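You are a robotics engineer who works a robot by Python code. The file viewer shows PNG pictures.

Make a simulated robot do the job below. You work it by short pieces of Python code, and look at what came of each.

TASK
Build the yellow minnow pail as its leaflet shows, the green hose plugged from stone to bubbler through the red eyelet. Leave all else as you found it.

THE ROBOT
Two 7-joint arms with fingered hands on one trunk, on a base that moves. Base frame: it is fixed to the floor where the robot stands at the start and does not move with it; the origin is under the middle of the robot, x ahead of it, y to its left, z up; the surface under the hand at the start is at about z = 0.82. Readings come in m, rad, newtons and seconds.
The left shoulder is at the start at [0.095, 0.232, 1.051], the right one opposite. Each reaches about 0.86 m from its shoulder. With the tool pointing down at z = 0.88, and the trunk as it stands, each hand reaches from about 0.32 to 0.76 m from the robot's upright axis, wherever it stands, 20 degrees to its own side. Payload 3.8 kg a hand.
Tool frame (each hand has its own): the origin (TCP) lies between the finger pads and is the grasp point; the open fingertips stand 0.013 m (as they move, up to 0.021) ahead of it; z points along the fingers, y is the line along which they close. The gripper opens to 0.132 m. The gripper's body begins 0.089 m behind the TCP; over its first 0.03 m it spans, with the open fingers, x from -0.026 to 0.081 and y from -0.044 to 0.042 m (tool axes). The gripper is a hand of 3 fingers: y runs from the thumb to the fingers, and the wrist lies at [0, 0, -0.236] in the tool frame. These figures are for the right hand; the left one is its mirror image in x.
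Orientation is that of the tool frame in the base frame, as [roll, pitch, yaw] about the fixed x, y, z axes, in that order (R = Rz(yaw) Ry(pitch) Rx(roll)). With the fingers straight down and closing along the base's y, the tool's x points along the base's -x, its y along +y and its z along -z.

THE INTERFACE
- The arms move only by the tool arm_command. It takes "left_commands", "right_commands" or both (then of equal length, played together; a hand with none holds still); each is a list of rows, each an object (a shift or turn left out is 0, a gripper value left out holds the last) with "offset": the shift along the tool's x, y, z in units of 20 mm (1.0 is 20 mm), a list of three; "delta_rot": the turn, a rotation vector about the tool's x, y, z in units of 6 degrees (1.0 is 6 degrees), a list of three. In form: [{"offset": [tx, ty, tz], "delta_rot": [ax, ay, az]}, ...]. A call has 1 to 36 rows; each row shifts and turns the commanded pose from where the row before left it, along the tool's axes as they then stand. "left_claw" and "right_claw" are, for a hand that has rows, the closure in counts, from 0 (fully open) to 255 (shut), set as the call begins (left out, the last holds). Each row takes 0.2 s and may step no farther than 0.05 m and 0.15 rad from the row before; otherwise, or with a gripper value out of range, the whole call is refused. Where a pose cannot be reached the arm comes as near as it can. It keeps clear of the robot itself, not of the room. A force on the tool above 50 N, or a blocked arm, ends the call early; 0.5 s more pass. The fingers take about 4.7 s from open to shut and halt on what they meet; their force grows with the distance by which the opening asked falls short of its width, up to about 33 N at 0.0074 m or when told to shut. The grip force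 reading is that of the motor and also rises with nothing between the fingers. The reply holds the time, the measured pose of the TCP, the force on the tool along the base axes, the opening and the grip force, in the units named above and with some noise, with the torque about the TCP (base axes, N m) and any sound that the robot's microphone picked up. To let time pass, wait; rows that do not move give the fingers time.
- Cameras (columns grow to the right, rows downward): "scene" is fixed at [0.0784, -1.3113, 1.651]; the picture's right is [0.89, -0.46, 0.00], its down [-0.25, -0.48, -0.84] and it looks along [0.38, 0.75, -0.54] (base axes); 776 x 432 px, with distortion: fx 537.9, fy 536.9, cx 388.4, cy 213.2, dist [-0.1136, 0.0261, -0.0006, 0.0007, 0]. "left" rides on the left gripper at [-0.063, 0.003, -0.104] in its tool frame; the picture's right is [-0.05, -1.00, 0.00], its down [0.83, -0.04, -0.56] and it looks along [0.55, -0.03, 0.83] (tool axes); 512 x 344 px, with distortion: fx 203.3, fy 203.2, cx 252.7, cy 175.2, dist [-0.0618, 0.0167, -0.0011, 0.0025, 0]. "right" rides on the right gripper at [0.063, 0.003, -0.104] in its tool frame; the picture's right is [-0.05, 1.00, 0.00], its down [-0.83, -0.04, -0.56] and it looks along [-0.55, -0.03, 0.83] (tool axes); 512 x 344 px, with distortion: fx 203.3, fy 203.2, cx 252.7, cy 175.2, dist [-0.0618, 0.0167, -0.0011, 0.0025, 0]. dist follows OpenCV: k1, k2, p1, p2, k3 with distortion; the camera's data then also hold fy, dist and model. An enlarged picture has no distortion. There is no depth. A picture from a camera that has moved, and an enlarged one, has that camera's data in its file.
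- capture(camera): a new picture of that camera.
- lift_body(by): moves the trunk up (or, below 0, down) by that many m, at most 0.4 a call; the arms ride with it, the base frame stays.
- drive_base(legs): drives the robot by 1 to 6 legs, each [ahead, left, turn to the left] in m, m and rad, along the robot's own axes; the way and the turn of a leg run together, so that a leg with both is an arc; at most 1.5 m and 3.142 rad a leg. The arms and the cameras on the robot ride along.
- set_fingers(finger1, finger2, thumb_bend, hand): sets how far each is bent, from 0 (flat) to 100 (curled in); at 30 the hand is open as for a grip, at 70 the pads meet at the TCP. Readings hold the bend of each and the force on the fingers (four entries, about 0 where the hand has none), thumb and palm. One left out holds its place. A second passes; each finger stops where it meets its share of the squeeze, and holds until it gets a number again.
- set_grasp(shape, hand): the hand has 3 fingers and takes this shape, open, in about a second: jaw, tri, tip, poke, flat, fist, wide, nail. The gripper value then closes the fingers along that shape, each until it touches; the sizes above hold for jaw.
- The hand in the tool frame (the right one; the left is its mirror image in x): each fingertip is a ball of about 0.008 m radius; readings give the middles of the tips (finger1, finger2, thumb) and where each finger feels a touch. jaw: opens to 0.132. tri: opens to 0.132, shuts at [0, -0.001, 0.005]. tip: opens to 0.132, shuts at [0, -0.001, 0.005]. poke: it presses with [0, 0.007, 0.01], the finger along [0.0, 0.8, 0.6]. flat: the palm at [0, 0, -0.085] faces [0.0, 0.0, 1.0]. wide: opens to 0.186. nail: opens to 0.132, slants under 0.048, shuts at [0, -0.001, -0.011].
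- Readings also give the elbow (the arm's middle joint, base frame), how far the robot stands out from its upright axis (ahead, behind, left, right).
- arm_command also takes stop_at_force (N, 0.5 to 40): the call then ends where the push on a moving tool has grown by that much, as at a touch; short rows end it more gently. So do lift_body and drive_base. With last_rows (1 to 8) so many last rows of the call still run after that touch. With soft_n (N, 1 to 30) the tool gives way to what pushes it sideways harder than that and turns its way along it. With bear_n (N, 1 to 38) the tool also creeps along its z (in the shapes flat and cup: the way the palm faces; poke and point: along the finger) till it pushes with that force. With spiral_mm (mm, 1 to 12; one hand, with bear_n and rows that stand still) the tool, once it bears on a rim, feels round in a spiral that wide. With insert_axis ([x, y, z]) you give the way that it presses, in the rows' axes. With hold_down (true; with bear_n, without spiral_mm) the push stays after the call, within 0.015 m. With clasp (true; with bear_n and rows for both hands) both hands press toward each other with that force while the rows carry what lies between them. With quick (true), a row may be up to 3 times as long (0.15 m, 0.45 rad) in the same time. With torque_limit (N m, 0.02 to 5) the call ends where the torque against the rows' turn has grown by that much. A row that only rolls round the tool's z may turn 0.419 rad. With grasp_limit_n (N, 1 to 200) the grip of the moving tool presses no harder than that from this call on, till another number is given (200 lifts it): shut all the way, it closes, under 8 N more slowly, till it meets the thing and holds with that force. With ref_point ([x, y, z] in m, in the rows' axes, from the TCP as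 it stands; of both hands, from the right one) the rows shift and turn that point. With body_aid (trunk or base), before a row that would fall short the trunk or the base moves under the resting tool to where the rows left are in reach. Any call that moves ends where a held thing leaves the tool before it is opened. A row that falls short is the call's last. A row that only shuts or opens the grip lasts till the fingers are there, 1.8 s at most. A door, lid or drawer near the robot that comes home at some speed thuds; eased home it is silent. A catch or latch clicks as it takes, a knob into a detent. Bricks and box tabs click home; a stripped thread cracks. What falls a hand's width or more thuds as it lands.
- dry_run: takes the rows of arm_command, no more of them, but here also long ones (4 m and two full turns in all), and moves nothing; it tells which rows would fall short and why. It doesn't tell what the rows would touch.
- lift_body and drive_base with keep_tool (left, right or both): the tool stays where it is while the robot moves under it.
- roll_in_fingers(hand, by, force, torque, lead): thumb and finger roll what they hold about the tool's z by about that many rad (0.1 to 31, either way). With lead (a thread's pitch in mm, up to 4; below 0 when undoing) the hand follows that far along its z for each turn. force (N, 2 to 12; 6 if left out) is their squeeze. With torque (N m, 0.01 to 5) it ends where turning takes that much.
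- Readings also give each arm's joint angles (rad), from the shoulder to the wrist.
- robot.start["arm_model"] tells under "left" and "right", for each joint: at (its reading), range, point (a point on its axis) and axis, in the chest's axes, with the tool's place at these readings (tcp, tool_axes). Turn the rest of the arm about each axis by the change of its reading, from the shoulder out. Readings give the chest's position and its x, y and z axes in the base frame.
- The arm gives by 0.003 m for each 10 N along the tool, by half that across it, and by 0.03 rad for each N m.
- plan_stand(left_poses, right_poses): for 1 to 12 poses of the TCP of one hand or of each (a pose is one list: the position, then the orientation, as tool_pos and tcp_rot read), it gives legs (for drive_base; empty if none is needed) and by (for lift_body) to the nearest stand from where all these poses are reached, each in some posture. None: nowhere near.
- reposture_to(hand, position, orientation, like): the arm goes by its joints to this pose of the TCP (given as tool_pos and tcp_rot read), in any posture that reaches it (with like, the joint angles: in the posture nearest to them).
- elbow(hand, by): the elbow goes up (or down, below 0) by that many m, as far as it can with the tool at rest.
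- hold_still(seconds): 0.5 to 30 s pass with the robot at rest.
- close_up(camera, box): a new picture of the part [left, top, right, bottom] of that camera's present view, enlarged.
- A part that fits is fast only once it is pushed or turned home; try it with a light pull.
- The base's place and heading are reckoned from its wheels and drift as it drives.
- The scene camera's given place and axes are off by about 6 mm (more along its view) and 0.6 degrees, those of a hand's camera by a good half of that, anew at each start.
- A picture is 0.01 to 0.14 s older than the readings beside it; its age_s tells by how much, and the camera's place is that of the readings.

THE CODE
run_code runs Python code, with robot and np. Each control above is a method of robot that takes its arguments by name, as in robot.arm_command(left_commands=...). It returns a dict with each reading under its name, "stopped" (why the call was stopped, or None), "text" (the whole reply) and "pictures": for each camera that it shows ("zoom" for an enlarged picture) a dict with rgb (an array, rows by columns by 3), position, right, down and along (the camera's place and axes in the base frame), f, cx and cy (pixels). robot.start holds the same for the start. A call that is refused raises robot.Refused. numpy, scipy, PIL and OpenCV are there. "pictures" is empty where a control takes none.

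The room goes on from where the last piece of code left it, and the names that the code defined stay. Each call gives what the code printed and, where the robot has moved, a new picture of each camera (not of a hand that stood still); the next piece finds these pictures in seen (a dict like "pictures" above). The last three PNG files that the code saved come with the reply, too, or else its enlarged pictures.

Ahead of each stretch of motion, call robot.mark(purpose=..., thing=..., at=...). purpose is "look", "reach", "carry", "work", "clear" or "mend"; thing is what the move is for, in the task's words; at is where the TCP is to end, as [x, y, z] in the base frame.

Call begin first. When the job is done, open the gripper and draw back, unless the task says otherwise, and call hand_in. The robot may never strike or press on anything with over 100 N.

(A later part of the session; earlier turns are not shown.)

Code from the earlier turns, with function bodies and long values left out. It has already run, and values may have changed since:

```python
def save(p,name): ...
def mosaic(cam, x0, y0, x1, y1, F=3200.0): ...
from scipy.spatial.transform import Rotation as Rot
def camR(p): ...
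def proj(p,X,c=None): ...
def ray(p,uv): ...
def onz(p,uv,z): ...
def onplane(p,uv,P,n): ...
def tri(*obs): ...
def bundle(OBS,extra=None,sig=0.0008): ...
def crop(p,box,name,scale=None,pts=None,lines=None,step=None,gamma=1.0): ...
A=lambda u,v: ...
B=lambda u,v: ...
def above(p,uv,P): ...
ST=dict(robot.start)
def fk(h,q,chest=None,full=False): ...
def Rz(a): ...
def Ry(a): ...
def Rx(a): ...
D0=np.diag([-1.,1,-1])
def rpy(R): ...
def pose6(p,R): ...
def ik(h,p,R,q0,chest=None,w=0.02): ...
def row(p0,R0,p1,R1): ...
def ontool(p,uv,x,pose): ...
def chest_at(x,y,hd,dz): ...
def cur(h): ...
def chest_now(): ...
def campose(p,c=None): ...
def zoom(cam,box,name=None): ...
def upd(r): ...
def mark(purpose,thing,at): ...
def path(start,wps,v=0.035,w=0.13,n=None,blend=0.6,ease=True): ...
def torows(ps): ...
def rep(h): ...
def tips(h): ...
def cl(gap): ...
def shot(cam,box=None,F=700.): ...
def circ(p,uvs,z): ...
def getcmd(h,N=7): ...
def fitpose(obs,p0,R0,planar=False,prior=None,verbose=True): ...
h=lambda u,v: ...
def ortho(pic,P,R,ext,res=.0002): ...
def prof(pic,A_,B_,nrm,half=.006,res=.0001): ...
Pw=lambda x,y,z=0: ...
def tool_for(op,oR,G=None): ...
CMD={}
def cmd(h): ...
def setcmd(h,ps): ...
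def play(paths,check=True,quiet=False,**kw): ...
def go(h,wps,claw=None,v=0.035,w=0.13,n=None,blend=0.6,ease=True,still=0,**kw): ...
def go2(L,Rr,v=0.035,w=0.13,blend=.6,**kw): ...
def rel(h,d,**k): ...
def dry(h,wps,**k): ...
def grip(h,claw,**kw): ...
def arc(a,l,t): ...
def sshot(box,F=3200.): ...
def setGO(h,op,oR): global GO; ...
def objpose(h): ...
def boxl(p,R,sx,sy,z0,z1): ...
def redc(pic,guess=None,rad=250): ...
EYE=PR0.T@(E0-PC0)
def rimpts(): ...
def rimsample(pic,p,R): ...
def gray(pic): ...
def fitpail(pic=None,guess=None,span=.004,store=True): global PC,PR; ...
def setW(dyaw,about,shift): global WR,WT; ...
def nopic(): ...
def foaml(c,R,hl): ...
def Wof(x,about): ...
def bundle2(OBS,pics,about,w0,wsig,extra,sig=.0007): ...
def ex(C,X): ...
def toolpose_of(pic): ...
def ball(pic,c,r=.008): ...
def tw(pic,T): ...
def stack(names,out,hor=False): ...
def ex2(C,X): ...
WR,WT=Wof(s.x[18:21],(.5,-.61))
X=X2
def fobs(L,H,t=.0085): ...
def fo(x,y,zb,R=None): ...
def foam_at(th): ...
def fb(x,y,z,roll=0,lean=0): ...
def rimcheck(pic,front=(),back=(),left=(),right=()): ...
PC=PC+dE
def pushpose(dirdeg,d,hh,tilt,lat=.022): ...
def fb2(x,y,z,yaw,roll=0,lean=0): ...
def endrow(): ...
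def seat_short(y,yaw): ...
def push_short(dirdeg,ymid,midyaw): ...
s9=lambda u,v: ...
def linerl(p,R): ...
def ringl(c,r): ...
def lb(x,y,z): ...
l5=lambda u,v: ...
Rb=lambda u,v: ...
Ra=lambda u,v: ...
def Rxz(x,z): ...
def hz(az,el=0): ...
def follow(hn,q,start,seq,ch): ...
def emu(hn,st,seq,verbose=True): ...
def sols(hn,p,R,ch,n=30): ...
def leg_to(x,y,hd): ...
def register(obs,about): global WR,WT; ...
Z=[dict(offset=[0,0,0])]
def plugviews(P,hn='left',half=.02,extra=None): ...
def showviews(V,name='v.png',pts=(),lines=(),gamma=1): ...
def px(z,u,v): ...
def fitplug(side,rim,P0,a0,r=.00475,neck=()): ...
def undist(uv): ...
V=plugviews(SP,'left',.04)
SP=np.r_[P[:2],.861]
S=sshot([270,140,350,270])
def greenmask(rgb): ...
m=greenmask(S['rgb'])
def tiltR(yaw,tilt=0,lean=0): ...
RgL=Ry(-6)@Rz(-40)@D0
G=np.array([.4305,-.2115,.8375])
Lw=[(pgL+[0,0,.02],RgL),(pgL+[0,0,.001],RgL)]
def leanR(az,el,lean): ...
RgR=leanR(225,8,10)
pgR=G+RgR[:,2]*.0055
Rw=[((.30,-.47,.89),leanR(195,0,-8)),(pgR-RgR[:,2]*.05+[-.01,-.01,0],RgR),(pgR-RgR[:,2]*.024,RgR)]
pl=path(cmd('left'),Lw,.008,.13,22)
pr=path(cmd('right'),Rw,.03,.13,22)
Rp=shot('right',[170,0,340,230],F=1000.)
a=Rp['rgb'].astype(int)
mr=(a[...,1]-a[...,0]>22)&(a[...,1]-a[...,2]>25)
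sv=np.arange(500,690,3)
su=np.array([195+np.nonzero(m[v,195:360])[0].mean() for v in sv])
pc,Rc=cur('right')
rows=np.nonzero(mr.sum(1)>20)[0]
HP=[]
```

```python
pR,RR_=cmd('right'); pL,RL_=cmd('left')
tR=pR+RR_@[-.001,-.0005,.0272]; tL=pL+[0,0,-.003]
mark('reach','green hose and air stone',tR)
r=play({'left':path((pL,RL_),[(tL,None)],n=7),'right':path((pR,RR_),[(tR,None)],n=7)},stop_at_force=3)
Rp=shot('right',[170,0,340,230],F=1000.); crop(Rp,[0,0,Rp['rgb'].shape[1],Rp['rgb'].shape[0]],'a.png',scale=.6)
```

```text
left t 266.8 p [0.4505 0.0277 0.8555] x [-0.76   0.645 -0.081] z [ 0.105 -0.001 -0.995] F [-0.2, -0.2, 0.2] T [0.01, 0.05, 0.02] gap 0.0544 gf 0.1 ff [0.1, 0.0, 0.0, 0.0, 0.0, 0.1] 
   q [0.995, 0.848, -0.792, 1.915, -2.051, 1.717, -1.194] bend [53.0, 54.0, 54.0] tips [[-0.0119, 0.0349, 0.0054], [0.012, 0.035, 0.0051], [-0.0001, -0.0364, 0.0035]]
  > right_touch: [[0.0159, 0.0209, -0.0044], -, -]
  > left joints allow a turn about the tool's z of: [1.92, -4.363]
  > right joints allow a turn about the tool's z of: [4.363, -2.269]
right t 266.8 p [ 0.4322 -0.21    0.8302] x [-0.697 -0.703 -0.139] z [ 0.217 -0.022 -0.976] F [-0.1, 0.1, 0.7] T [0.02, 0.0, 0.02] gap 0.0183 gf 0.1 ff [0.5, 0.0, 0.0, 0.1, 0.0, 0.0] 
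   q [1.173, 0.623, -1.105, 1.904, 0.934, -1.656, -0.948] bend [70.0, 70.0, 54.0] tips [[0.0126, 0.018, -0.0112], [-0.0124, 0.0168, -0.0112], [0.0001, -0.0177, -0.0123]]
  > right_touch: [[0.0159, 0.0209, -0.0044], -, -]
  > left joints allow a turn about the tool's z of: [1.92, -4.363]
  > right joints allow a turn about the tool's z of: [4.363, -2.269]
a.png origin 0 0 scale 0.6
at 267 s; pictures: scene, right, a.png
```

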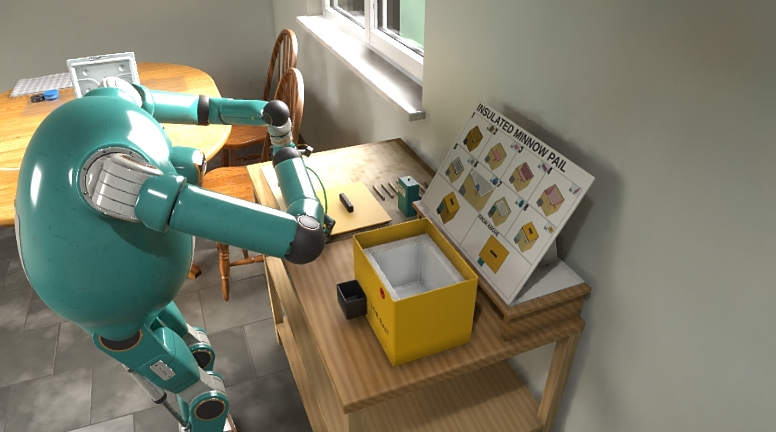

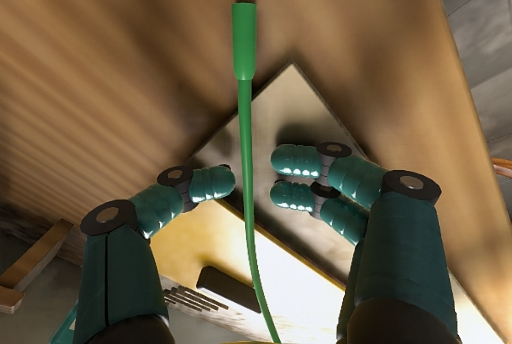

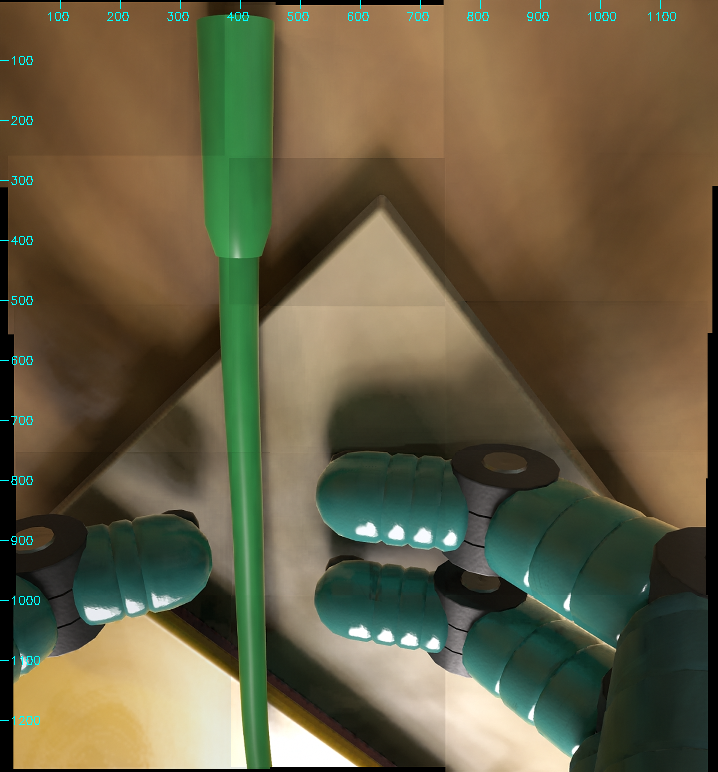

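```python
r=upd(robot.arm_command(left_commands=Z*1,right_commands=Z*1,left_claw=255,right_claw=255,grasp_limit_n=8)); rep('left'); rep('right')
Rp=shot('right',[170,0,340,230],F=1000.); crop(Rp,[0,0,Rp['rgb'].shape[1],Rp['rgb'].shape[0]],'a.png',scale=.6)
Lp=shot('left',[170,90,340,230],F=1000.); crop(Lp,[0,0,Lp['rgb'].shape[1],Lp['rgb'].shape[0]],'b.png',scale=.8)
```

```text
left t 268.7 p [0.4505 0.0277 0.8554] x [-0.76   0.645 -0.081] z [ 0.105 -0.001 -0.995] F [0.3, 0.0, 0.0] T [0.01, 0.02, -0.01] gap 0.0239 gf 7.9 ff [3.2, 3.6, 0.0, 0.1, 7.0, 0.1] 
   q [0.995, 0.848, -0.792, 1.915, -2.051, 1.717, -1.194] bend [63.0, 63.0, 63.0] tips [[-0.0111, 0.021, 0.0052], [0.0118, 0.0206, 0.0059], [0.0004, -0.0215, 0.0036]]
  > left_touch: [[-0.0084, 0.0152, 0.0046], [0.0085, 0.0144, 0.0052], [0.0009, -0.0141, 0.0056]]
  > left joints allow a turn about the tool's z of: [1.92, -4.363]
  > right joints allow a turn about the tool's z of: [4.363, -2.269]
right t 268.7 p [ 0.432  -0.2105  0.83  ] x [-0.698 -0.702 -0.14 ] z [ 0.219 -0.024 -0.976] F [-0.2, 0.1, -0.4] T [-0.03, 0.01, 0.01] gap 0.0 gf 7.7 ff [0.1, 0.0, 0.1, 0.0, 0.0, 0.0] 
   q [1.173, 0.625, -1.105, 1.906, 0.932, -1.656, -0.948] bend [75.0, 75.0, 86.0] tips [[0.0123, 0.0055, -0.0101], [-0.0121, 0.0051, -0.0097], [-0.0002, -0.009, -0.0111]]
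  > left_touch: [[-0.0084, 0.0152, 0.0046], [0.0085, 0.0144, 0.0052], [0.0009, -0.0141, 0.0056]]
  > left joints allow a turn about the tool's z of: [1.92, -4.363]
  > right joints allow a turn about the tool's z of: [4.363, -2.269]
a.png origin 0 0 scale 0.6
b.png origin 0 0 scale 0.8
at 269 s; pictures: scene, right, left, a.png, b.png
```

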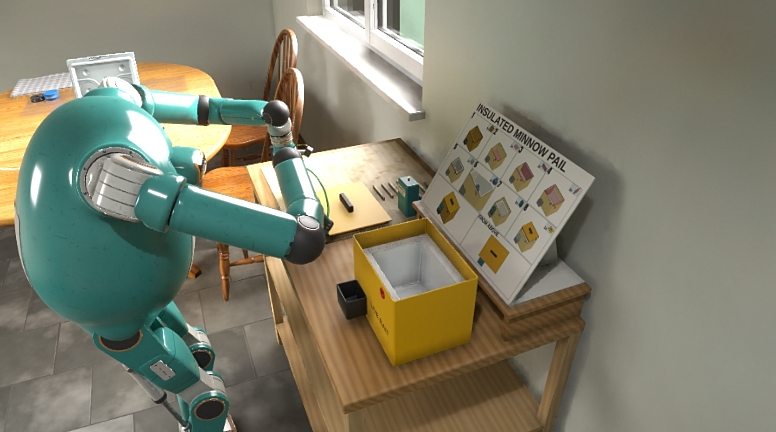

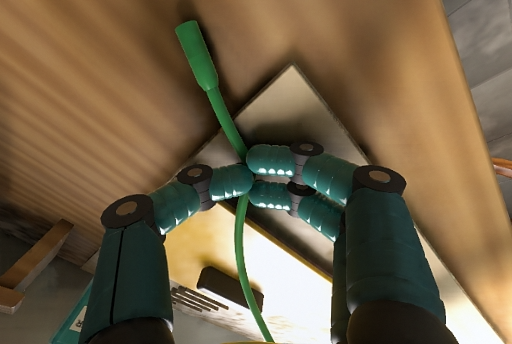

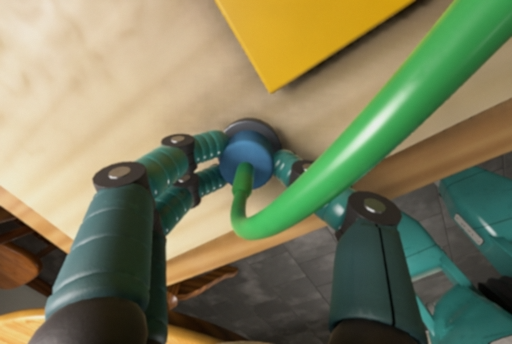

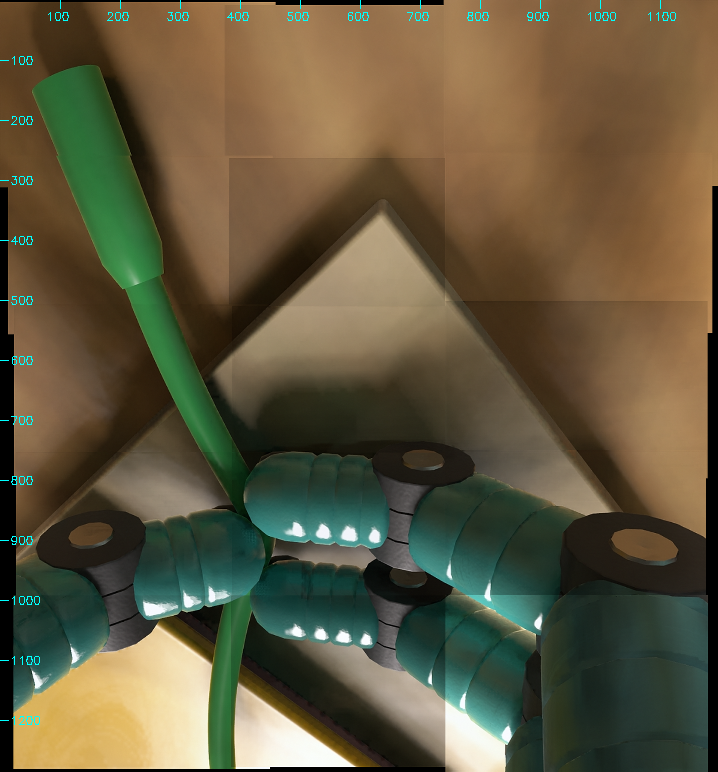

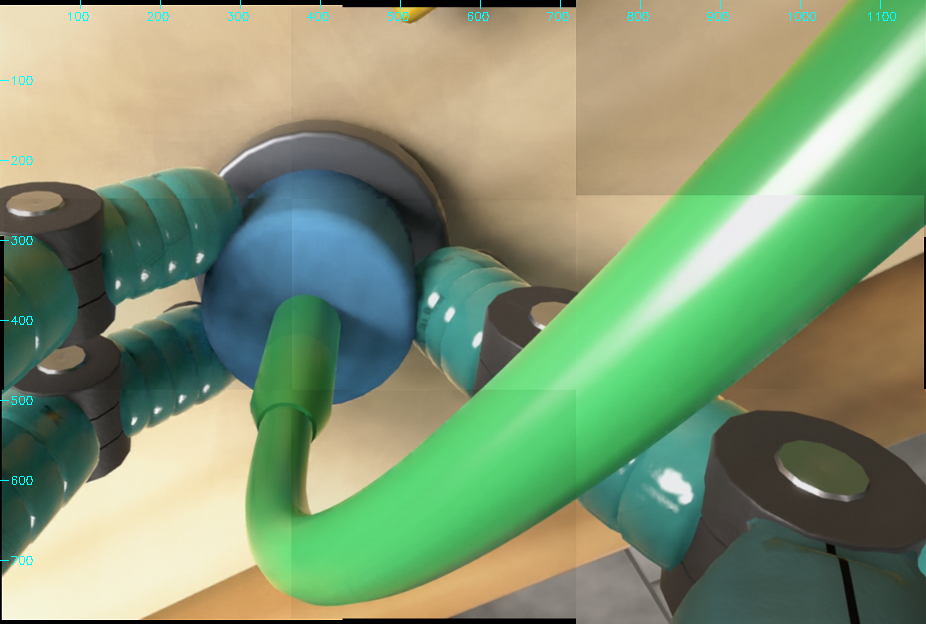

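```python
pL,RL_=cmd('left'); pR,RR_=cmd('right'); pcL,RcL=cur('left')
STONE_T=RcL.T@(np.r_[SP[:2],.828]-pcL); print(STONE_T)
RING=Pw(.001,-.003); RING[2]=.846; EY=Pw(*EYE); print(RING,EY)
Bst=np.r_[(WR@np.r_[ST['robot x, y, heading'][:2],0]+WT)[:2],np.degrees(ST['robot x, y, heading'][2]+rpy(WR)[2])]
def moved(P,a,b): 
    p,R=P; Rr=Rz(b[2]-a[2]); return (Rr@(np.array(p)-[a[0],a[1],0])+[b[0],b[1],0],Rr@R)
upL=(np.array([.47,-.03,1.07]),Rz(5)@RgL); upR=(np.array([.44,-.26,1.08]),leanR(220,0,0))
PK=Pw(-.112,.062); 
def seqs(C):
    ringT=np.r_[RING[:2],.8734]
    Rb=leanR(176,25,0)
    sl=[('g',moved((pL,RL_),Bst,C)),('up',moved(upL,Bst,C)),('over',(ringT+[0,0,.18],RgL)),('ring',(ringT,RgL)),('out',(ringT+[0,0,.18],RgL)),('view',(Pw(-.03,.16,.05),leanR(215,0,0))),
        ('bub',((.7064,-.2143,.98),Rb)),('bubg',((.7064,-.2143,.91),Rb)),('bub',((.7064,-.2143,.98),Rb)),('mid',((.42,-.33,1.03),Rb)),('pk',(np.r_[PK[:2],1.02],Rb)),('pkin',(np.r_[PK[:2],.925],Rb)),('pk',(np.r_[PK[:2],1.02],Rb)),
        ('plug',(EY+[-.03,0,.04],leanR(175,20,0))),('plug',(EY+[-.03,0,-.012],leanR(175,20,0))),('pull',(EY+[-.12,.06,.03],leanR(150,30,20))),('on',(np.r_[PK[:2],1.02],Rxz([0,0,-1],hz(-45)))),('on',(np.r_[PK[:2],.965],Rxz([0,0,-1],hz(-45))))]
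    sr=[('g',moved((pR,RR_),Bst,C)),('up',moved(upR,Bst,C)),('over',((.46,-.81,1.08),leanR(210,0,0))),('low',((.46,-.79,1.03),leanR(210,0,0))),('pre',(EY+[.09,0,.07],leanR(195,-10,0))),('th0',(EY+[.08,.01,0],leanR(195,-15,15))),('th1',(EY+[.03,0,-.005],leanR(195,0,15)))]
    return sl,sr
for C in [(.02,-.52,-5),(0,-.50,-5),(-.02,-.52,-5),(0,-.45,-5),(0,-.45,-15),(-.02,-.56,-5)]:
    sl,sr=seqs(C); emu('left',C,sl); emu('right',C,sr)
```

```text
[ 0.0002 -0.0008  0.0275]
[ 0.5081 -0.5839  0.846 ] [ 0.4128 -0.6325  0.9757]
left (0.02, -0.52, -5) left hand would fall short: row 14, 15, 16, 17, 18 (row 14: the arm would meet the other arm; short by 0.123 m and 0.087 rad; another posture of the arm reaches the last pose; with body_aid the robot looks for a place from which t
right (0.02, -0.52, -5) every row is in reach
left (0, -0.5, -5) left hand would fall short: row 11, 12, 13, 14, 15, 16, 17, 18 (row 11: the arm would meet the other arm; short by 0.017 m and 0.0 rad; another posture of the arm reaches the last pose; with body_aid the robot looks for a place fr
right (0, -0.5, -5) every row is in reach
left (-0.02, -0.52, -5) left hand would fall short: row 14, 15, 16, 17, 18 (row 14: the arm would meet the other arm; short by 0.116 m and 0.07 rad; another posture of the arm reaches the last pose; with body_aid the robot looks for a place from which th
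right (-0.02, -0.52, -5) every row is in reach
left (0, -0.45, -5) left hand would fall short: row 11, 12, 13, 14, 15, 16, 17, 18 (row 11: the arm would meet the other arm; short by 0.065 m and 0.0 rad; another posture of the arm reaches the last pose; with body_aid the robot looks for a place fr
right (0, -0.45, -5) every row is in reach
left (0, -0.45, -15) left hand would fall short: row 14, 15, 16, 17, 18 (row 14: the arm would meet the other arm; short by 0.121 m and 0.087 rad; another posture of the arm reaches the last pose; with body_aid the robot looks for a place from which t
right (0, -0.45, -15) every row is in reach
left (-0.02, -0.56, -5) left hand would fall short: row 14, 15, 16, 17, 18 (row 14: the arm would meet the other arm; short by 0.078 m and 0.052 rad; another posture of the arm reaches the last pose; with body_aid the robot looks for a place from which t
right (-0.02, -0.56, -5) every row is in reach
at 269 s; pictures: scene
```

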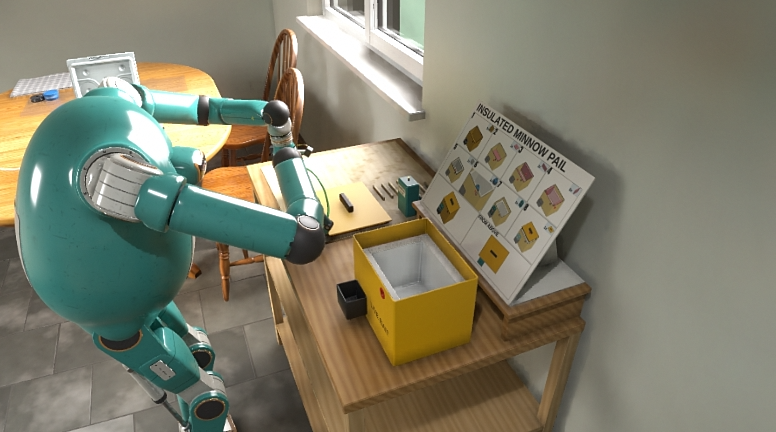

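```python
C=(-.01,-.52,-5)
mark('carry','air stone with the green hose',np.r_[RING[:2],.8734])
Lw=[(pL+[0,0,.03],RL_),upL]; Rw=[(pR+[-.003,.002,.03],RR_),upR]
r=play({'left':path((pL,RL_),Lw,.02,.1,14),'right':path((pR,RR_),Rw,.02,.1,14)})
```

```text
left t 272.2 p [ 0.471  -0.0284  1.0701] x [-0.814  0.575 -0.081] z [ 0.106  0.01  -0.994] F [0.3, 0.3, -1.0] T [-0.01, 0.0, -0.02] gap 0.0239 gf 7.7 ff [3.4, 3.6, 0.0, 0.1, 7.0, 0.1] 
   q [1.726, 0.942, -1.068, 1.777, -1.482, 1.751, -0.956] bend [63.0, 63.0, 63.0] tips [[-0.0111, 0.021, 0.0052], [0.0118, 0.0206, 0.0059], [0.0004, -0.0215, 0.0036]]
  > left_touch: [[-0.0079, 0.0154, 0.0046], [0.0089, 0.0153, 0.005], [0.0013, -0.014, 0.0048]]
  > left joints allow a turn about the tool's z of: [1.92, -4.014]
  > right joints allow a turn about the tool's z of: [4.189, -1.92]
right t 272.2 p [ 0.4396 -0.26    1.0807] x [-0.767 -0.642 -0.005] z [ 0.003  0.004 -1.   ] F [-0.4, -0.1, -0.1] T [0.0, -0.01, -0.01] gap 0.0 gf 7.9 ff [0.1, 0.1, 0.0, 0.0, 0.0, 0.0] 
   q [1.78, 0.941, -1.1, 1.777, 1.803, -1.759, -1.011] bend [75.0, 76.0, 86.0] tips [[0.0123, 0.0055, -0.0101], [-0.0121, 0.0051, -0.0097], [-0.0002, -0.009, -0.0111]]
  > left_touch: [[-0.0079, 0.0154, 0.0046], [0.0089, 0.0153, 0.005], [0.0013, -0.014, 0.0048]]
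  > left joints allow a turn about the tool's z of: [1.92, -4.014]
  > right joints allow a turn about the tool's z of: [4.189, -1.92]
at 272 s; pictures: scene, right, left
```

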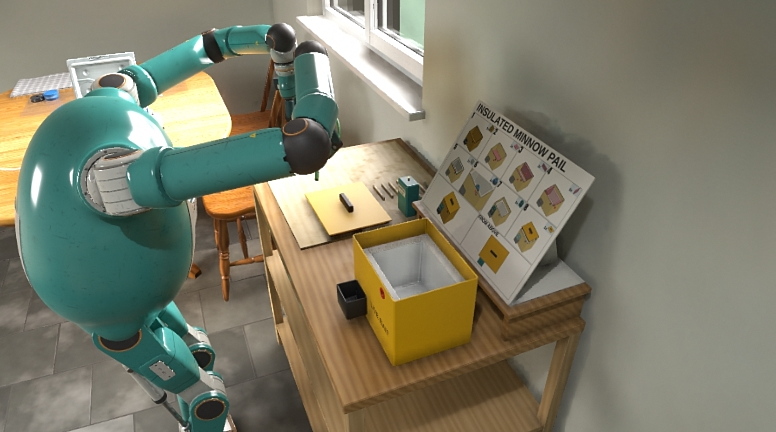

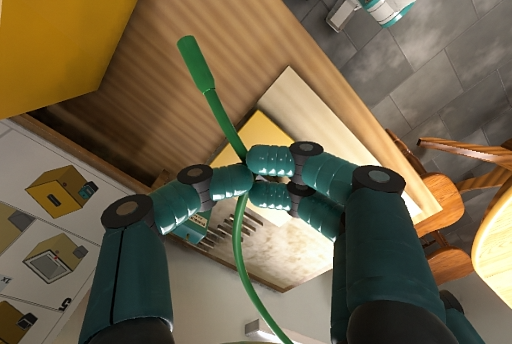

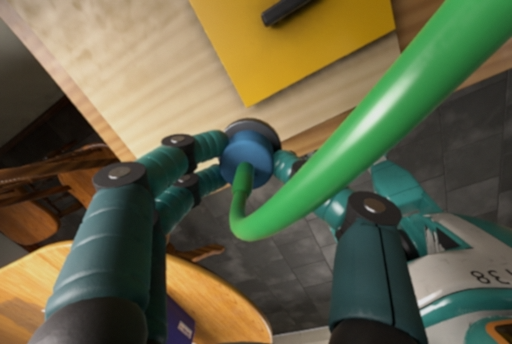

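```python
leg=leg_to(*C); print(leg)
r=upd(robot.drive_base(legs=[leg])); CMD.clear(); print(ST['robot x, y, heading'],r['stopped']); rep('left'); rep('right')
Rp=shot('right',F=500.); Lp=shot('left',F=500.)
def rimL(): return [np.array([Pw(x,y) for x,y in [(-.088,-.113),(-.088,.113),(.088,.113),(.088,-.113),(-.088,-.113)]])]
crop(Rp,[0,0,Rp['rgb'].shape[1],Rp['rgb'].shape[0]],'a.png',lines=rimL(),pts=[RING,EY])
crop(Lp,[0,0,Lp['rgb'].shape[1],Lp['rgb'].shape[0]],'b.png',lines=rimL(),pts=[RING,EY,X['lFR'],X['tFR'],X['lBR'],X['lFL']])
```

```text
[0.0012924582397364256, -0.37293193346815506, -0.08566390857133868]
[-0.013, -0.5182, -0.096] None
left t 276.0 p [ 0.4635 -0.4417  1.0714] x [-0.759  0.646 -0.08 ] z [ 0.106  0.002 -0.994] F [0.2, 0.2, -1.0] T [0.0, 0.01, 0.0] gap 0.0239 gf 7.7 ff [3.4, 3.6, 0.0, 0.0, 7.0, 0.0] 
   q [1.726, 0.942, -1.068, 1.775, -1.484, 1.751, -0.956] bend [63.0, 63.0, 63.0] tips [[-0.0111, 0.021, 0.0052], [0.0118, 0.0206, 0.0059], [0.0004, -0.0215, 0.0036]]
  > left_touch: [[-0.0095, 0.0154, 0.0054], [0.0085, 0.0152, 0.0049], [0.0007, -0.014, 0.0052]]
right t 276.0 p [ 0.4117 -0.6701  1.0799] x [-0.822 -0.57  -0.005] z [ 0.004  0.002 -1.   ] F [0.2, -0.6, 0.4] T [0.0, 0.0, -0.01] gap 0.0 gf 7.8 ff [0.1, 0.1, 0.0, 0.1, 0.1, 0.0] 
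   q [1.778, 0.941, -1.1, 1.777, 1.801, -1.759, -1.011] bend [76.0, 76.0, 86.0] tips [[0.0123, 0.0055, -0.0101], [-0.0121, 0.0051, -0.0097], [-0.0002, -0.009, -0.0111]]
  > left_touch: [[-0.0095, 0.0154, 0.0054], [0.0085, 0.0152, 0.0049], [0.0007, -0.014, 0.0052]]
a.png origin 0 0 scale 0.9723261032161555
b.png origin 0 0 scale 0.9723261032161555
at 276 s; pictures: scene, right, left, a.png, b.png
```

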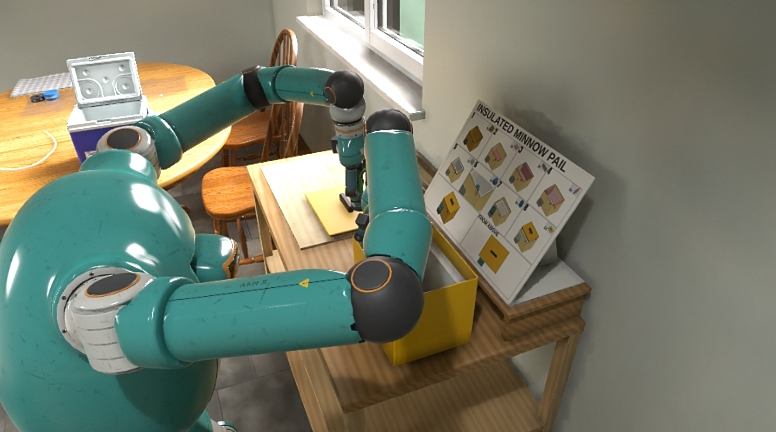

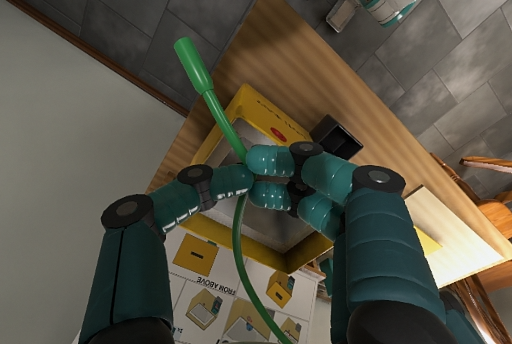

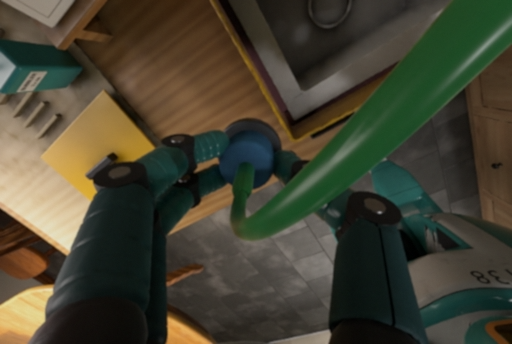

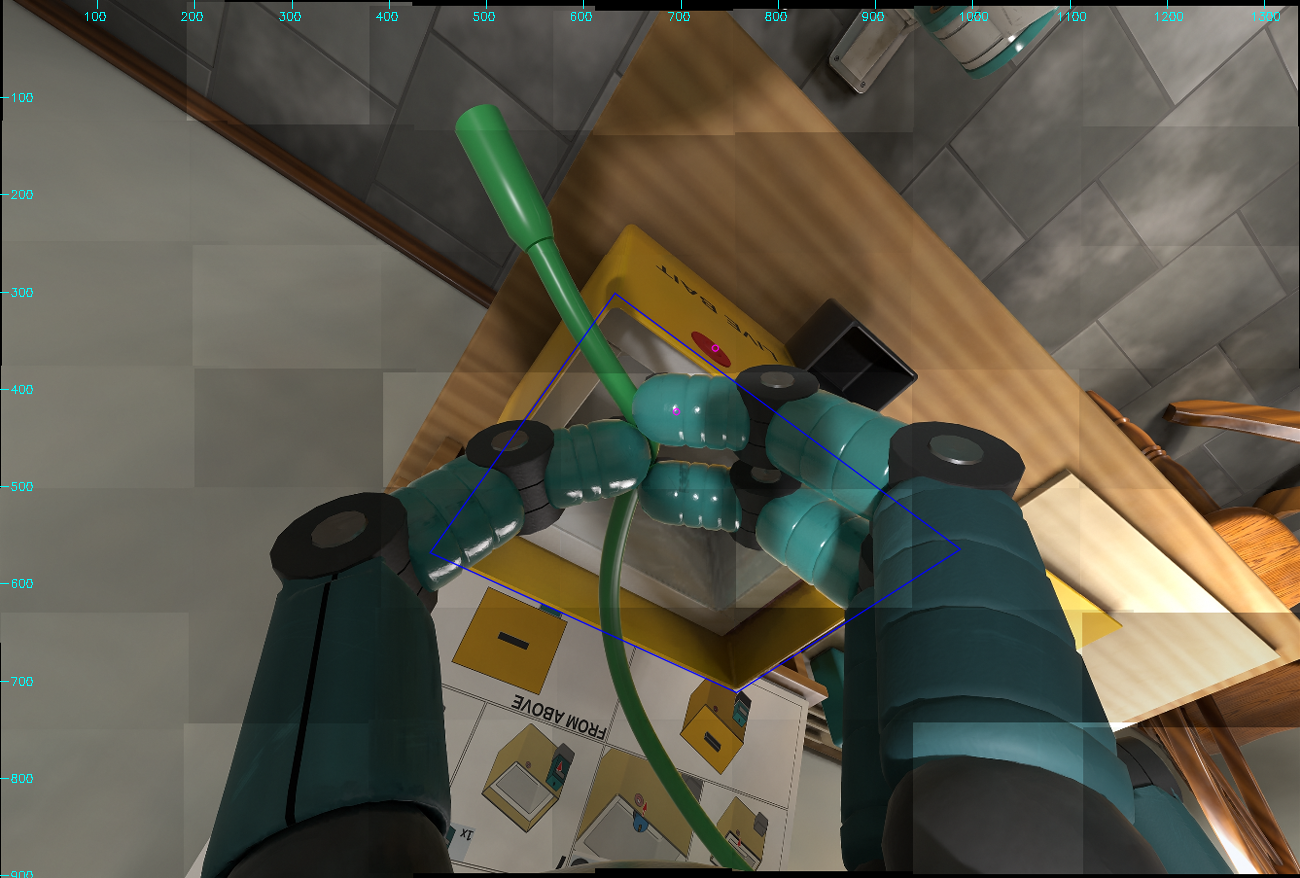

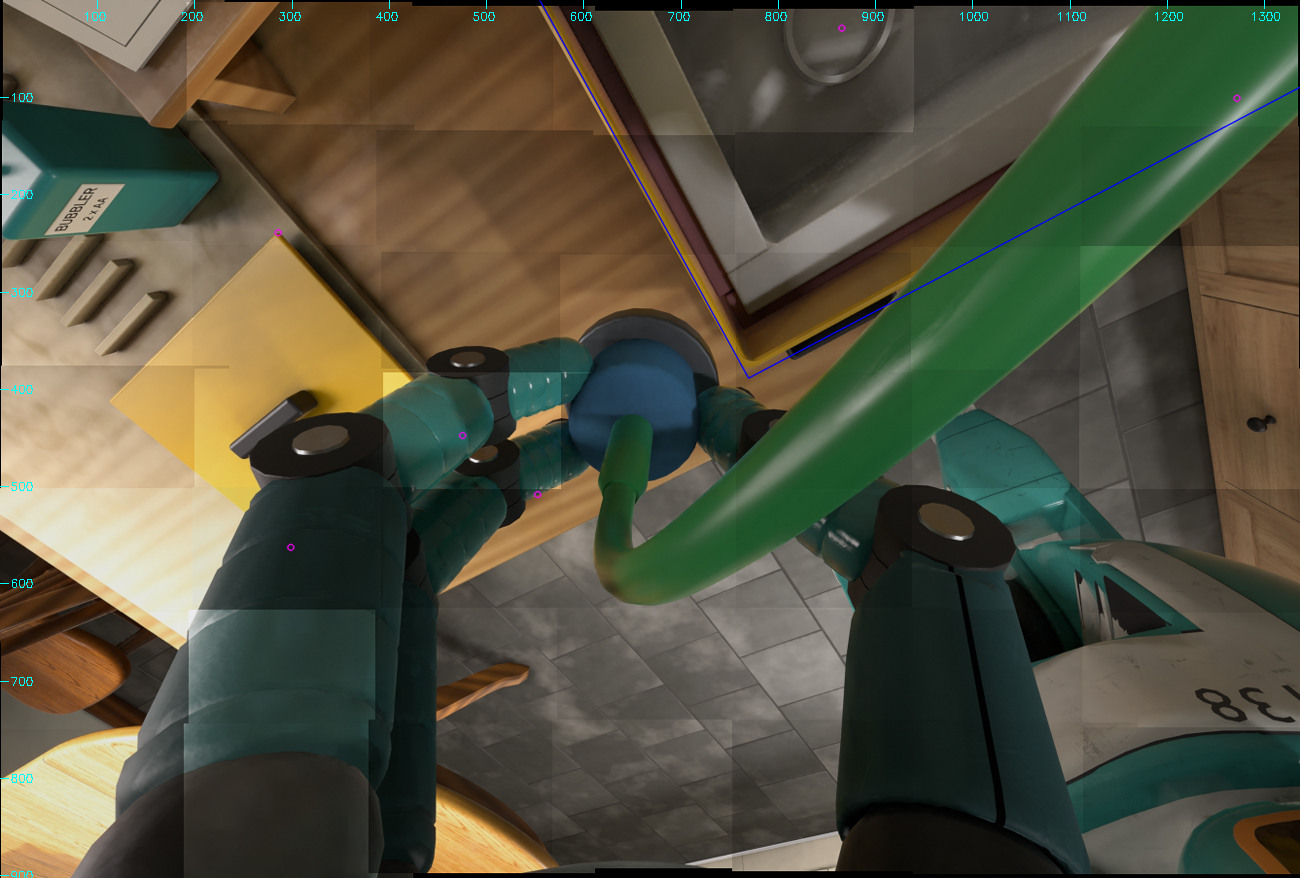

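```python
k=0.9723261032161555
register([(Lp,np.array((279,234))/k,X['lBR']),(Lp,np.array((749,371))/k,Pw(-.088,.113)),(Rp,np.array((711,349))/k,EY),(Rp,np.array((612,296))/k,Pw(-.088,-.113)),(Rp,np.array((733,692))/k,Pw(.088,.113))],PC*[1,1,0])
ringT=RING-RgL@STONE_T; print(ringT)
RRh=leanR(205,0,0)
Lw=[(ringT+[0,0,.195],RgL),(ringT+[0,0,.13],RgL)]; Rw=[((.465,-.80,1.075),RRh),((.465,-.79,1.05),RRh)]
r=play({'left':path(cmd('left'),Lw,.025,.1,11),'right':path(cmd('right'),Rw,.02,.1,11)})
Lp=shot('left',[60,0,460,230],F=700.)
cir=lambda c,r_: c+r_*np.c_[np.cos(np.linspace(0,2*np.pi,49)),np.sin(np.linspace(0,2*np.pi,49)),np.zeros(49)]
crop(Lp,[0,0,Lp['rgb'].shape[1],Lp['rgb'].shape[0]],'b.png',lines=rimL()+[cir(RING+[0,0,.005],.0235)],gamma=.7)
```

```text
Traceback (most recent call last):
  File "code97", line 10, in register
    s=least_squares(res,np.zeros(3)); res(s.x); WR,WT=mk(s.x); print('register',s.x,np.linalg.norm(s.fun[:-1].reshape(-1,3),axis=1).round(1))
  File "code97", line 6, in res
    W=mk(x); r=[]
  File "code97", line 4, in mk
    def mk(x): R,T=Wof(x,about); return R@W0[0],R@W0[1]+T
                   ~~~^^^^^^^^^
  File "code42", line 2, in Wof
    R=Rz(np.degrees(x[2])); c=np.array([*about,0.]); return R,c-R@c+[x[0],x[1],0]
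                                                                ~^~
ValueError: matmul: Input operand 1 has a mismatch in its core dimension 0, with gufunc signature (n?,k),(k,m?)->(n?,m?) (size 4 is different from 3)
at 276 s; pictures: none, as the robot has not moved
```

```python
register([(Lp,np.array((279,234))/k,X['lBR']),(Lp,np.array((749,371))/k,Pw(-.088,.113)),(Rp,np.array((711,349))/k,EY),(Rp,np.array((612,296))/k,Pw(-.088,-.113)),(Rp,np.array((733,692))/k,Pw(.088,.113))],PC[:2])
ringT=RING-RgL@STONE_T; print(ringT)
RRh=leanR(205,0,0)
Lw=[(ringT+[0,0,.195],RgL),(ringT+[0,0,.12],RgL),(ringT+[0,0,.022],RgL)]; Rw=[((.465,-.80,1.075),RRh),((.467,-.79,1.055),RRh),((.47,-.775,1.03),RRh)]
def sync(Lw,Rw,ns):
    pl=[cmd('left')]; pr=[cmd('right')]
    for a,b,n in zip(Lw,Rw,ns):
        pl+=path(pl[-1],[a],n=n,ease=False)[1:]; pr+=path(pr[-1],[b],n=n,ease=False)[1:]
    def sm(ps):
        ps=[ps[0]]*2+ps+[ps[-1]]*2; out=[]
        for i in range(1,len(ps)-1):
            out.append((.25*ps[i-1][0]+.5*ps[i][0]+.25*ps[i+1][0],Rot.from_matrix([ps[i-1][1],ps[i][1],ps[i+1][1]]).mean([1,2,1]).as_matrix()))
        return out
    return {'left':sm(pl),'right':sm(pr)}
r=play(sync(Lw,Rw,[6,4,7]))
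Lp=shot('left',[160,50,360,220],F=1200.)
cir=lambda c,r_: c+r_*np.c_[np.cos(np.linspace(0,2*np.pi,49)),np.sin(np.linspace(0,2*np.pi,49)),np.zeros(49)]
pc,Rc=cur('left'); sb=pc+Rc@STONE_T
crop(Lp,[0,0,Lp['rgb'].shape[1],Lp['rgb'].shape[0]],'b.png',lines=[cir(RING+[0,0,.005],.0235),cir(sb,.022),cir(sb+[0,0,.008],.022)],gamma=.7)
```

```text
register [-0.0015  0.0008 -0.0045] [1.2 1.2 0.3 1.1 1.3]
[ 0.5059 -0.5834  0.8734]
left t 280.3 p [ 0.5058 -0.5834  0.8959] x [-0.762  0.643 -0.084] z [ 0.109 -0.001 -0.994] F [0.5, 0.4, -1.6] T [0.0, 0.0, -0.02] gap 0.0239 gf 8.2 ff [3.5, 3.7, 0.0, 0.1, 7.0, 0.1] 
   q [1.623, 0.438, -1.3, 1.297, -1.759, 1.473, -0.976] bend [63.0, 63.0, 63.0] tips [[-0.0111, 0.021, 0.0052], [0.0118, 0.0206, 0.0059], [0.0004, -0.0215, 0.0036]]
  > left_touch: [[-0.0084, 0.0151, 0.0054], [0.0096, 0.0157, 0.0044], [0.0011, -0.0136, 0.0053]]
  > left joints allow a turn about the tool's z of: [1.92, -4.363]
  > right joints allow a turn about the tool's z of: [4.189, -1.745]
right t 280.3 p [ 0.471  -0.775   1.0299] x [-0.906 -0.424  0.   ] z [ 0. -0. -1.] F [-0.1, -0.3, -0.6] T [0.03, -0.03, -0.01] gap 0.0 gf 7.9 ff [0.0, 0.0, 0.1, 0.1, 0.0, 0.1] 
   q [1.639, 1.061, -1.14, 1.583, 1.684, -1.698, -1.216] bend [76.0, 76.0, 86.0] tips [[0.0123, 0.0055, -0.0101], [-0.0121, 0.0051, -0.0097], [-0.0002, -0.009, -0.0111]]
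  > left_touch: [[-0.0084, 0.0151, 0.0054], [0.0096, 0.0157, 0.0044], [0.0011, -0.0136, 0.0053]]
  > left joints allow a turn about the tool's z of: [1.92, -4.363]
  > right joints allow a turn about the tool's z of: [4.189, -1.745]
b.png origin 0 0 scale 0.8090614886731392
at 280 s; pictures: scene, right, left, b.png
```

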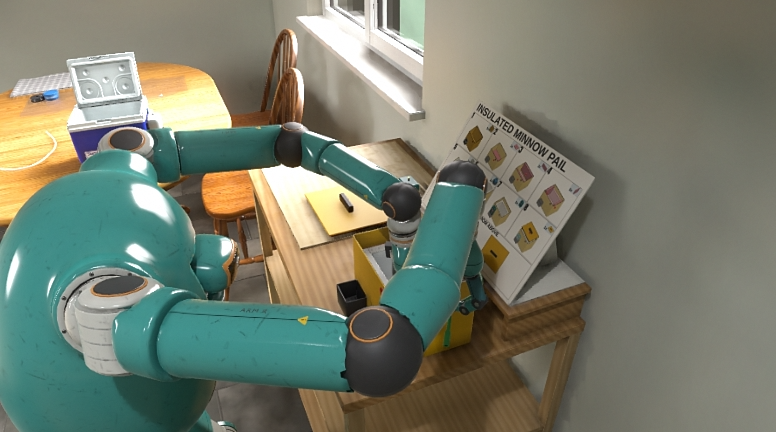

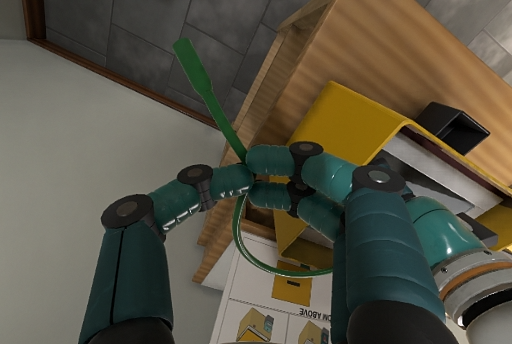

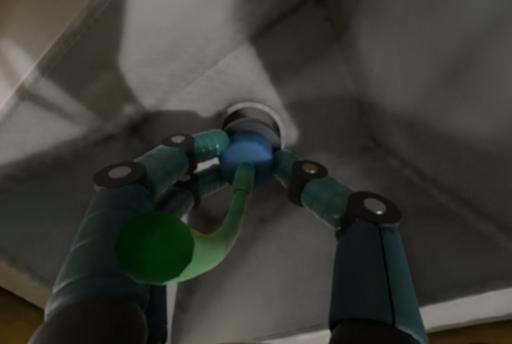

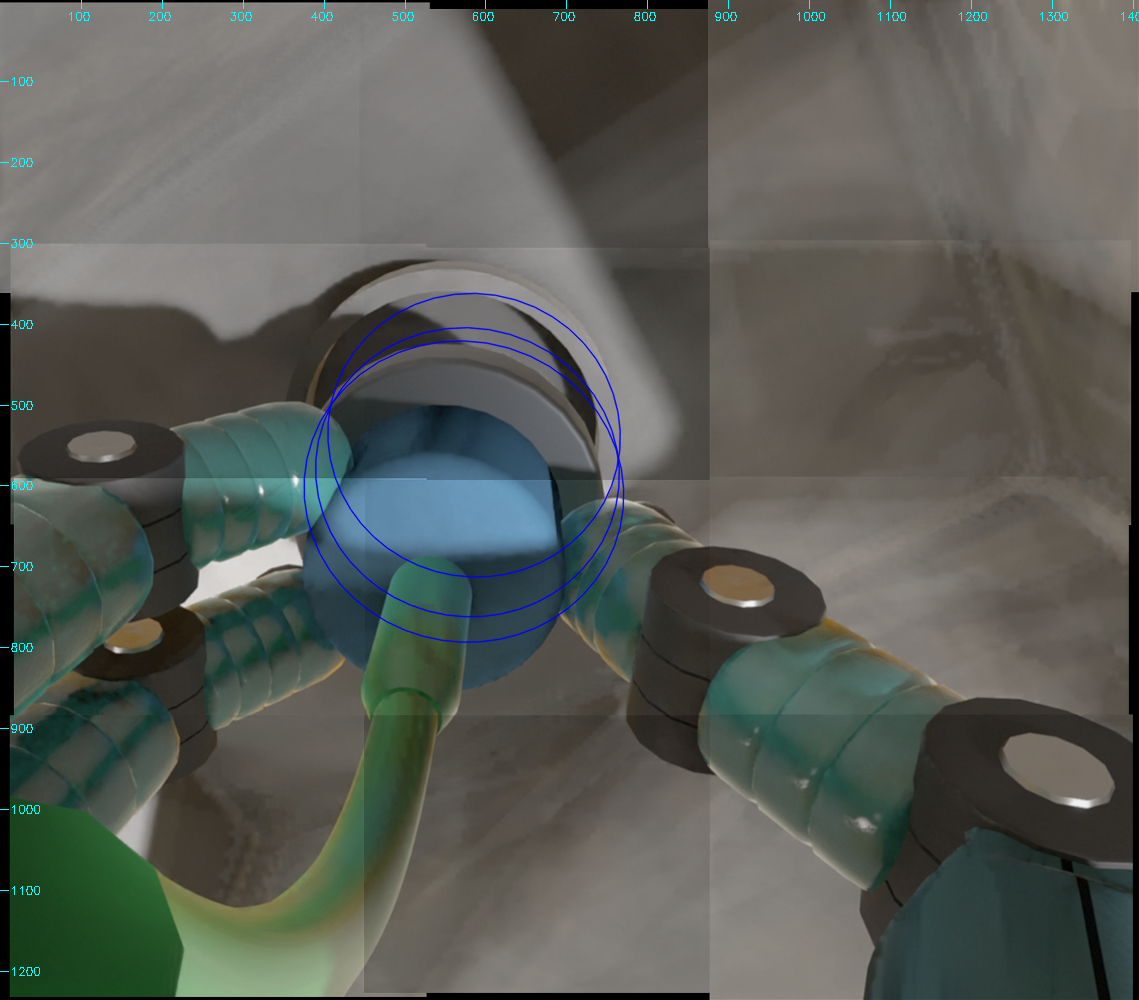

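```python
z=zoom('left',[210,92,296,150]); z['W']=(WR.copy(),WT.copy())
crop(z,[0,0,512,344],'b.png',scale=2.5,gamma=.7)
Rp=shot('right',[200,150,512,344],F=700.); crop(Rp,[0,0,Rp['rgb'].shape[1],Rp['rgb'].shape[0]],'a.png',gamma=.7)
```

```text
b.png origin 0 0 scale 2.5
a.png origin 0 0 scale 1.145374449339207
at 280 s; pictures: b.png, a.png
```

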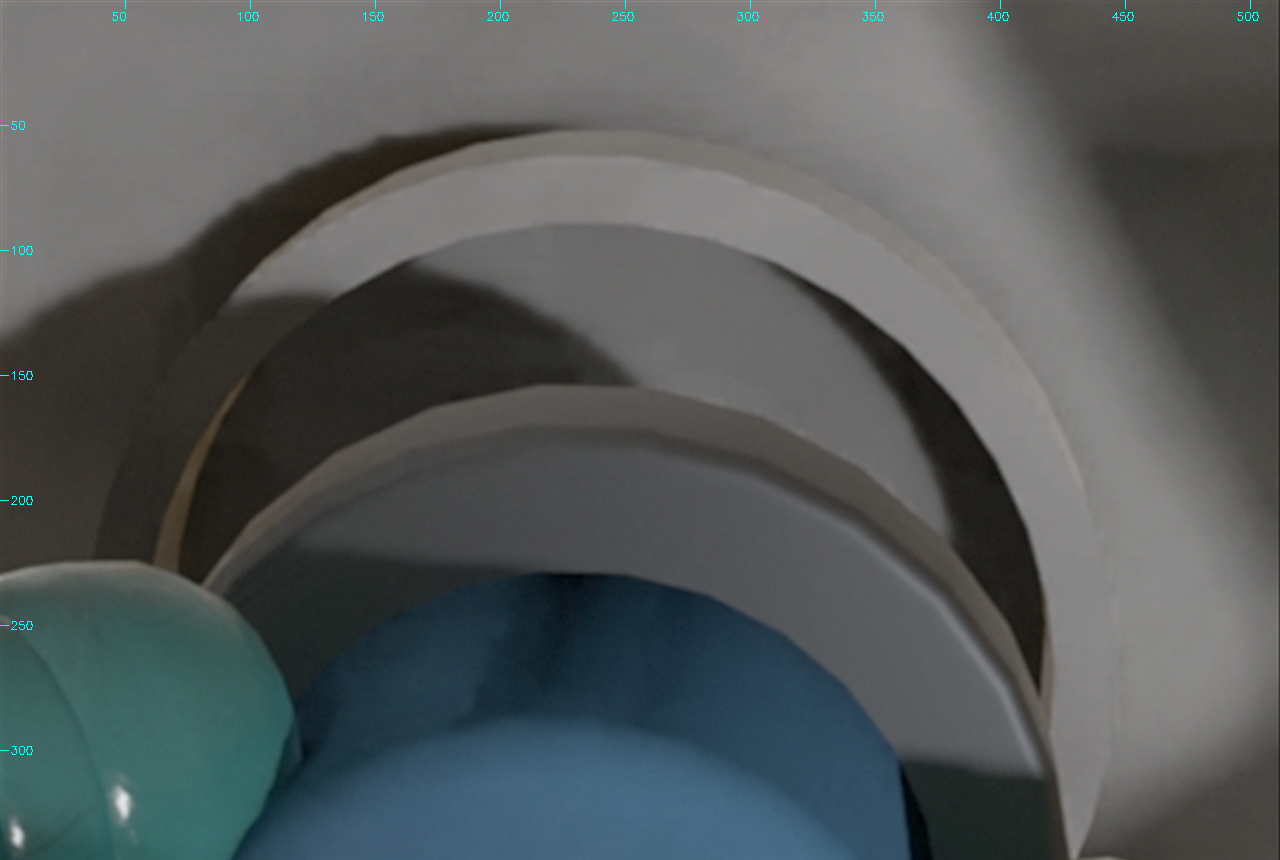

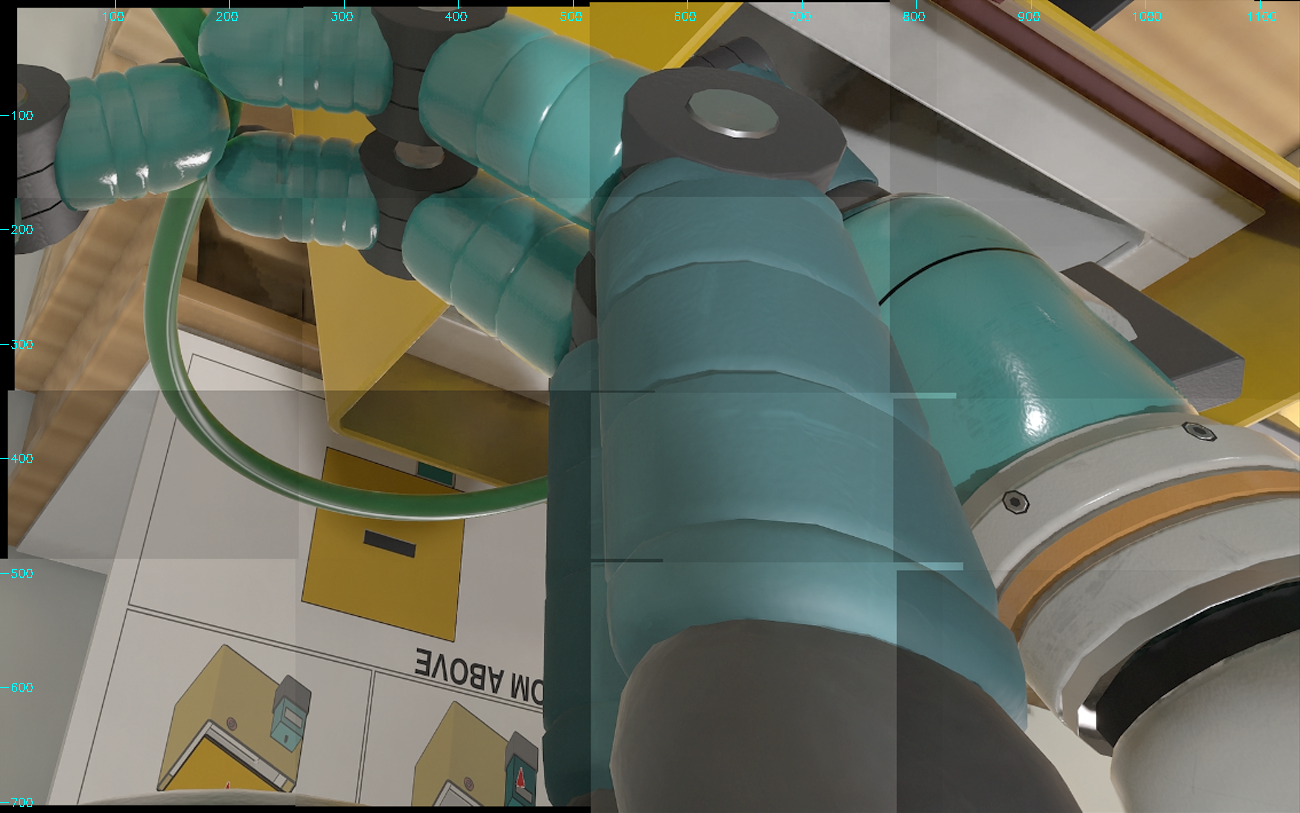

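```python
def fitc(pic,pts,zz,s=2.5):
    P=np.array([onz(pic,np.array(p)/s,zz)[:2] for p in pts]); A=np.c_[2*P,np.ones(len(P))]; x=np.linalg.lstsq(A,(P**2).sum(1),rcond=None)[0]; r_=np.sqrt(x[2]+x[:2]@x[:2]); return x[:2],r_,np.std(np.linalg.norm(P-x[:2],axis=1))
rin=[(155,560),(180,480),(245,378),(335,297),(420,257),(560,224),(640,226),(770,260),(900,340),(990,455),(1043,585),(1053,690)]
sbot=[(210,575),(255,515),(335,455),(435,406),(545,384),(655,387),(765,416),(865,468),(950,540),(1010,635)]
stop_=[(330,482),(430,442),(540,425),(660,428),(770,458),(870,513),(950,590),(1015,680),(1050,770)]
pc,Rc=cur('left'); sb=pc+Rc@STONE_T; print(sb)
for zz in [.849,.851,.853]: print('ring',zz,fitc(z,rin,zz))
print('stone bottom',fitc(z,sbot,sb[2]+.0005)); print('stone base top',fitc(z,stop_,sb[2]+.007))
```

```text
[ 0.5082 -0.584   0.8685]
ring 0.849 (array([ 0.5098, -0.5804]), np.float64(0.024187364654191874), np.float64(5.810257947617634e-05))
ring 0.851 (array([ 0.5102, -0.5809]), np.float64(0.023870170271410498), np.float64(5.7340619167693804e-05))
ring 0.853 (array([ 0.5107, -0.5814]), np.float64(0.02355297588867333), np.float64(5.657865885919327e-05))
stone bottom (array([ 0.508 , -0.5811]), np.float64(0.02189447320653205), np.float64(6.617153960457038e-05))
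stone base top (array([ 0.5081, -0.5811]), np.float64(0.021710846893002827), np.float64(7.330379971743882e-05))
at 280 s; pictures: none, as the robot has not moved
```

```python
p0,R0=cmd('left'); d=np.array([.0023,0,0])
r=go('left',[(p0+d+[0,0,-.012],None),(p0+d+[0,0,-.027],None)],v=.003,ease=False,stop_at_force=2.5)
z=zoom('left',[205,105,301,170]); z['W']=(WR.copy(),WT.copy())
crop(z,[0,0,512,344],'b.png',scale=2.2,gamma=.7)
```

```text
left t 282.9 p [ 0.5087 -0.5827  0.8735] x [-0.762  0.643 -0.084] z [ 0.109 -0.001 -0.994] F [0.3, 0.0, -1.7] T [0.0, -0.01, -0.03] gap 0.0243 gf 8.0 ff [4.1, 4.2, 0.0, 0.0, 7.9, 0.0] 
   q [1.595, 0.417, -1.319, 1.262, -1.78, 1.438, -0.991] bend [63.0, 63.0, 63.0] tips [[-0.0111, 0.021, 0.0052], [0.0118, 0.0206, 0.0059], [0.0003, -0.0203, 0.0037]]
STOPPED: stopped in row 10 (left hand): the force on the tool changed by as much as was asked; the commanded pose now lies on the row's line, as far along as the tool got
  > left_touch: [[-0.009, 0.0145, 0.0045], [0.0094, 0.0147, 0.0049], [0.0012, -0.0138, 0.0044]]
  > left joints allow a turn about the tool's z of: [1.92, -4.363]
  > stopped in row 10 (left hand): the force on the tool changed by as much as was asked; the commanded pose now lies on the row's line, as far along as the tool got
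b.png origin 0 0 scale 2.2
at 283 s; pictures: scene, left, b.png
```

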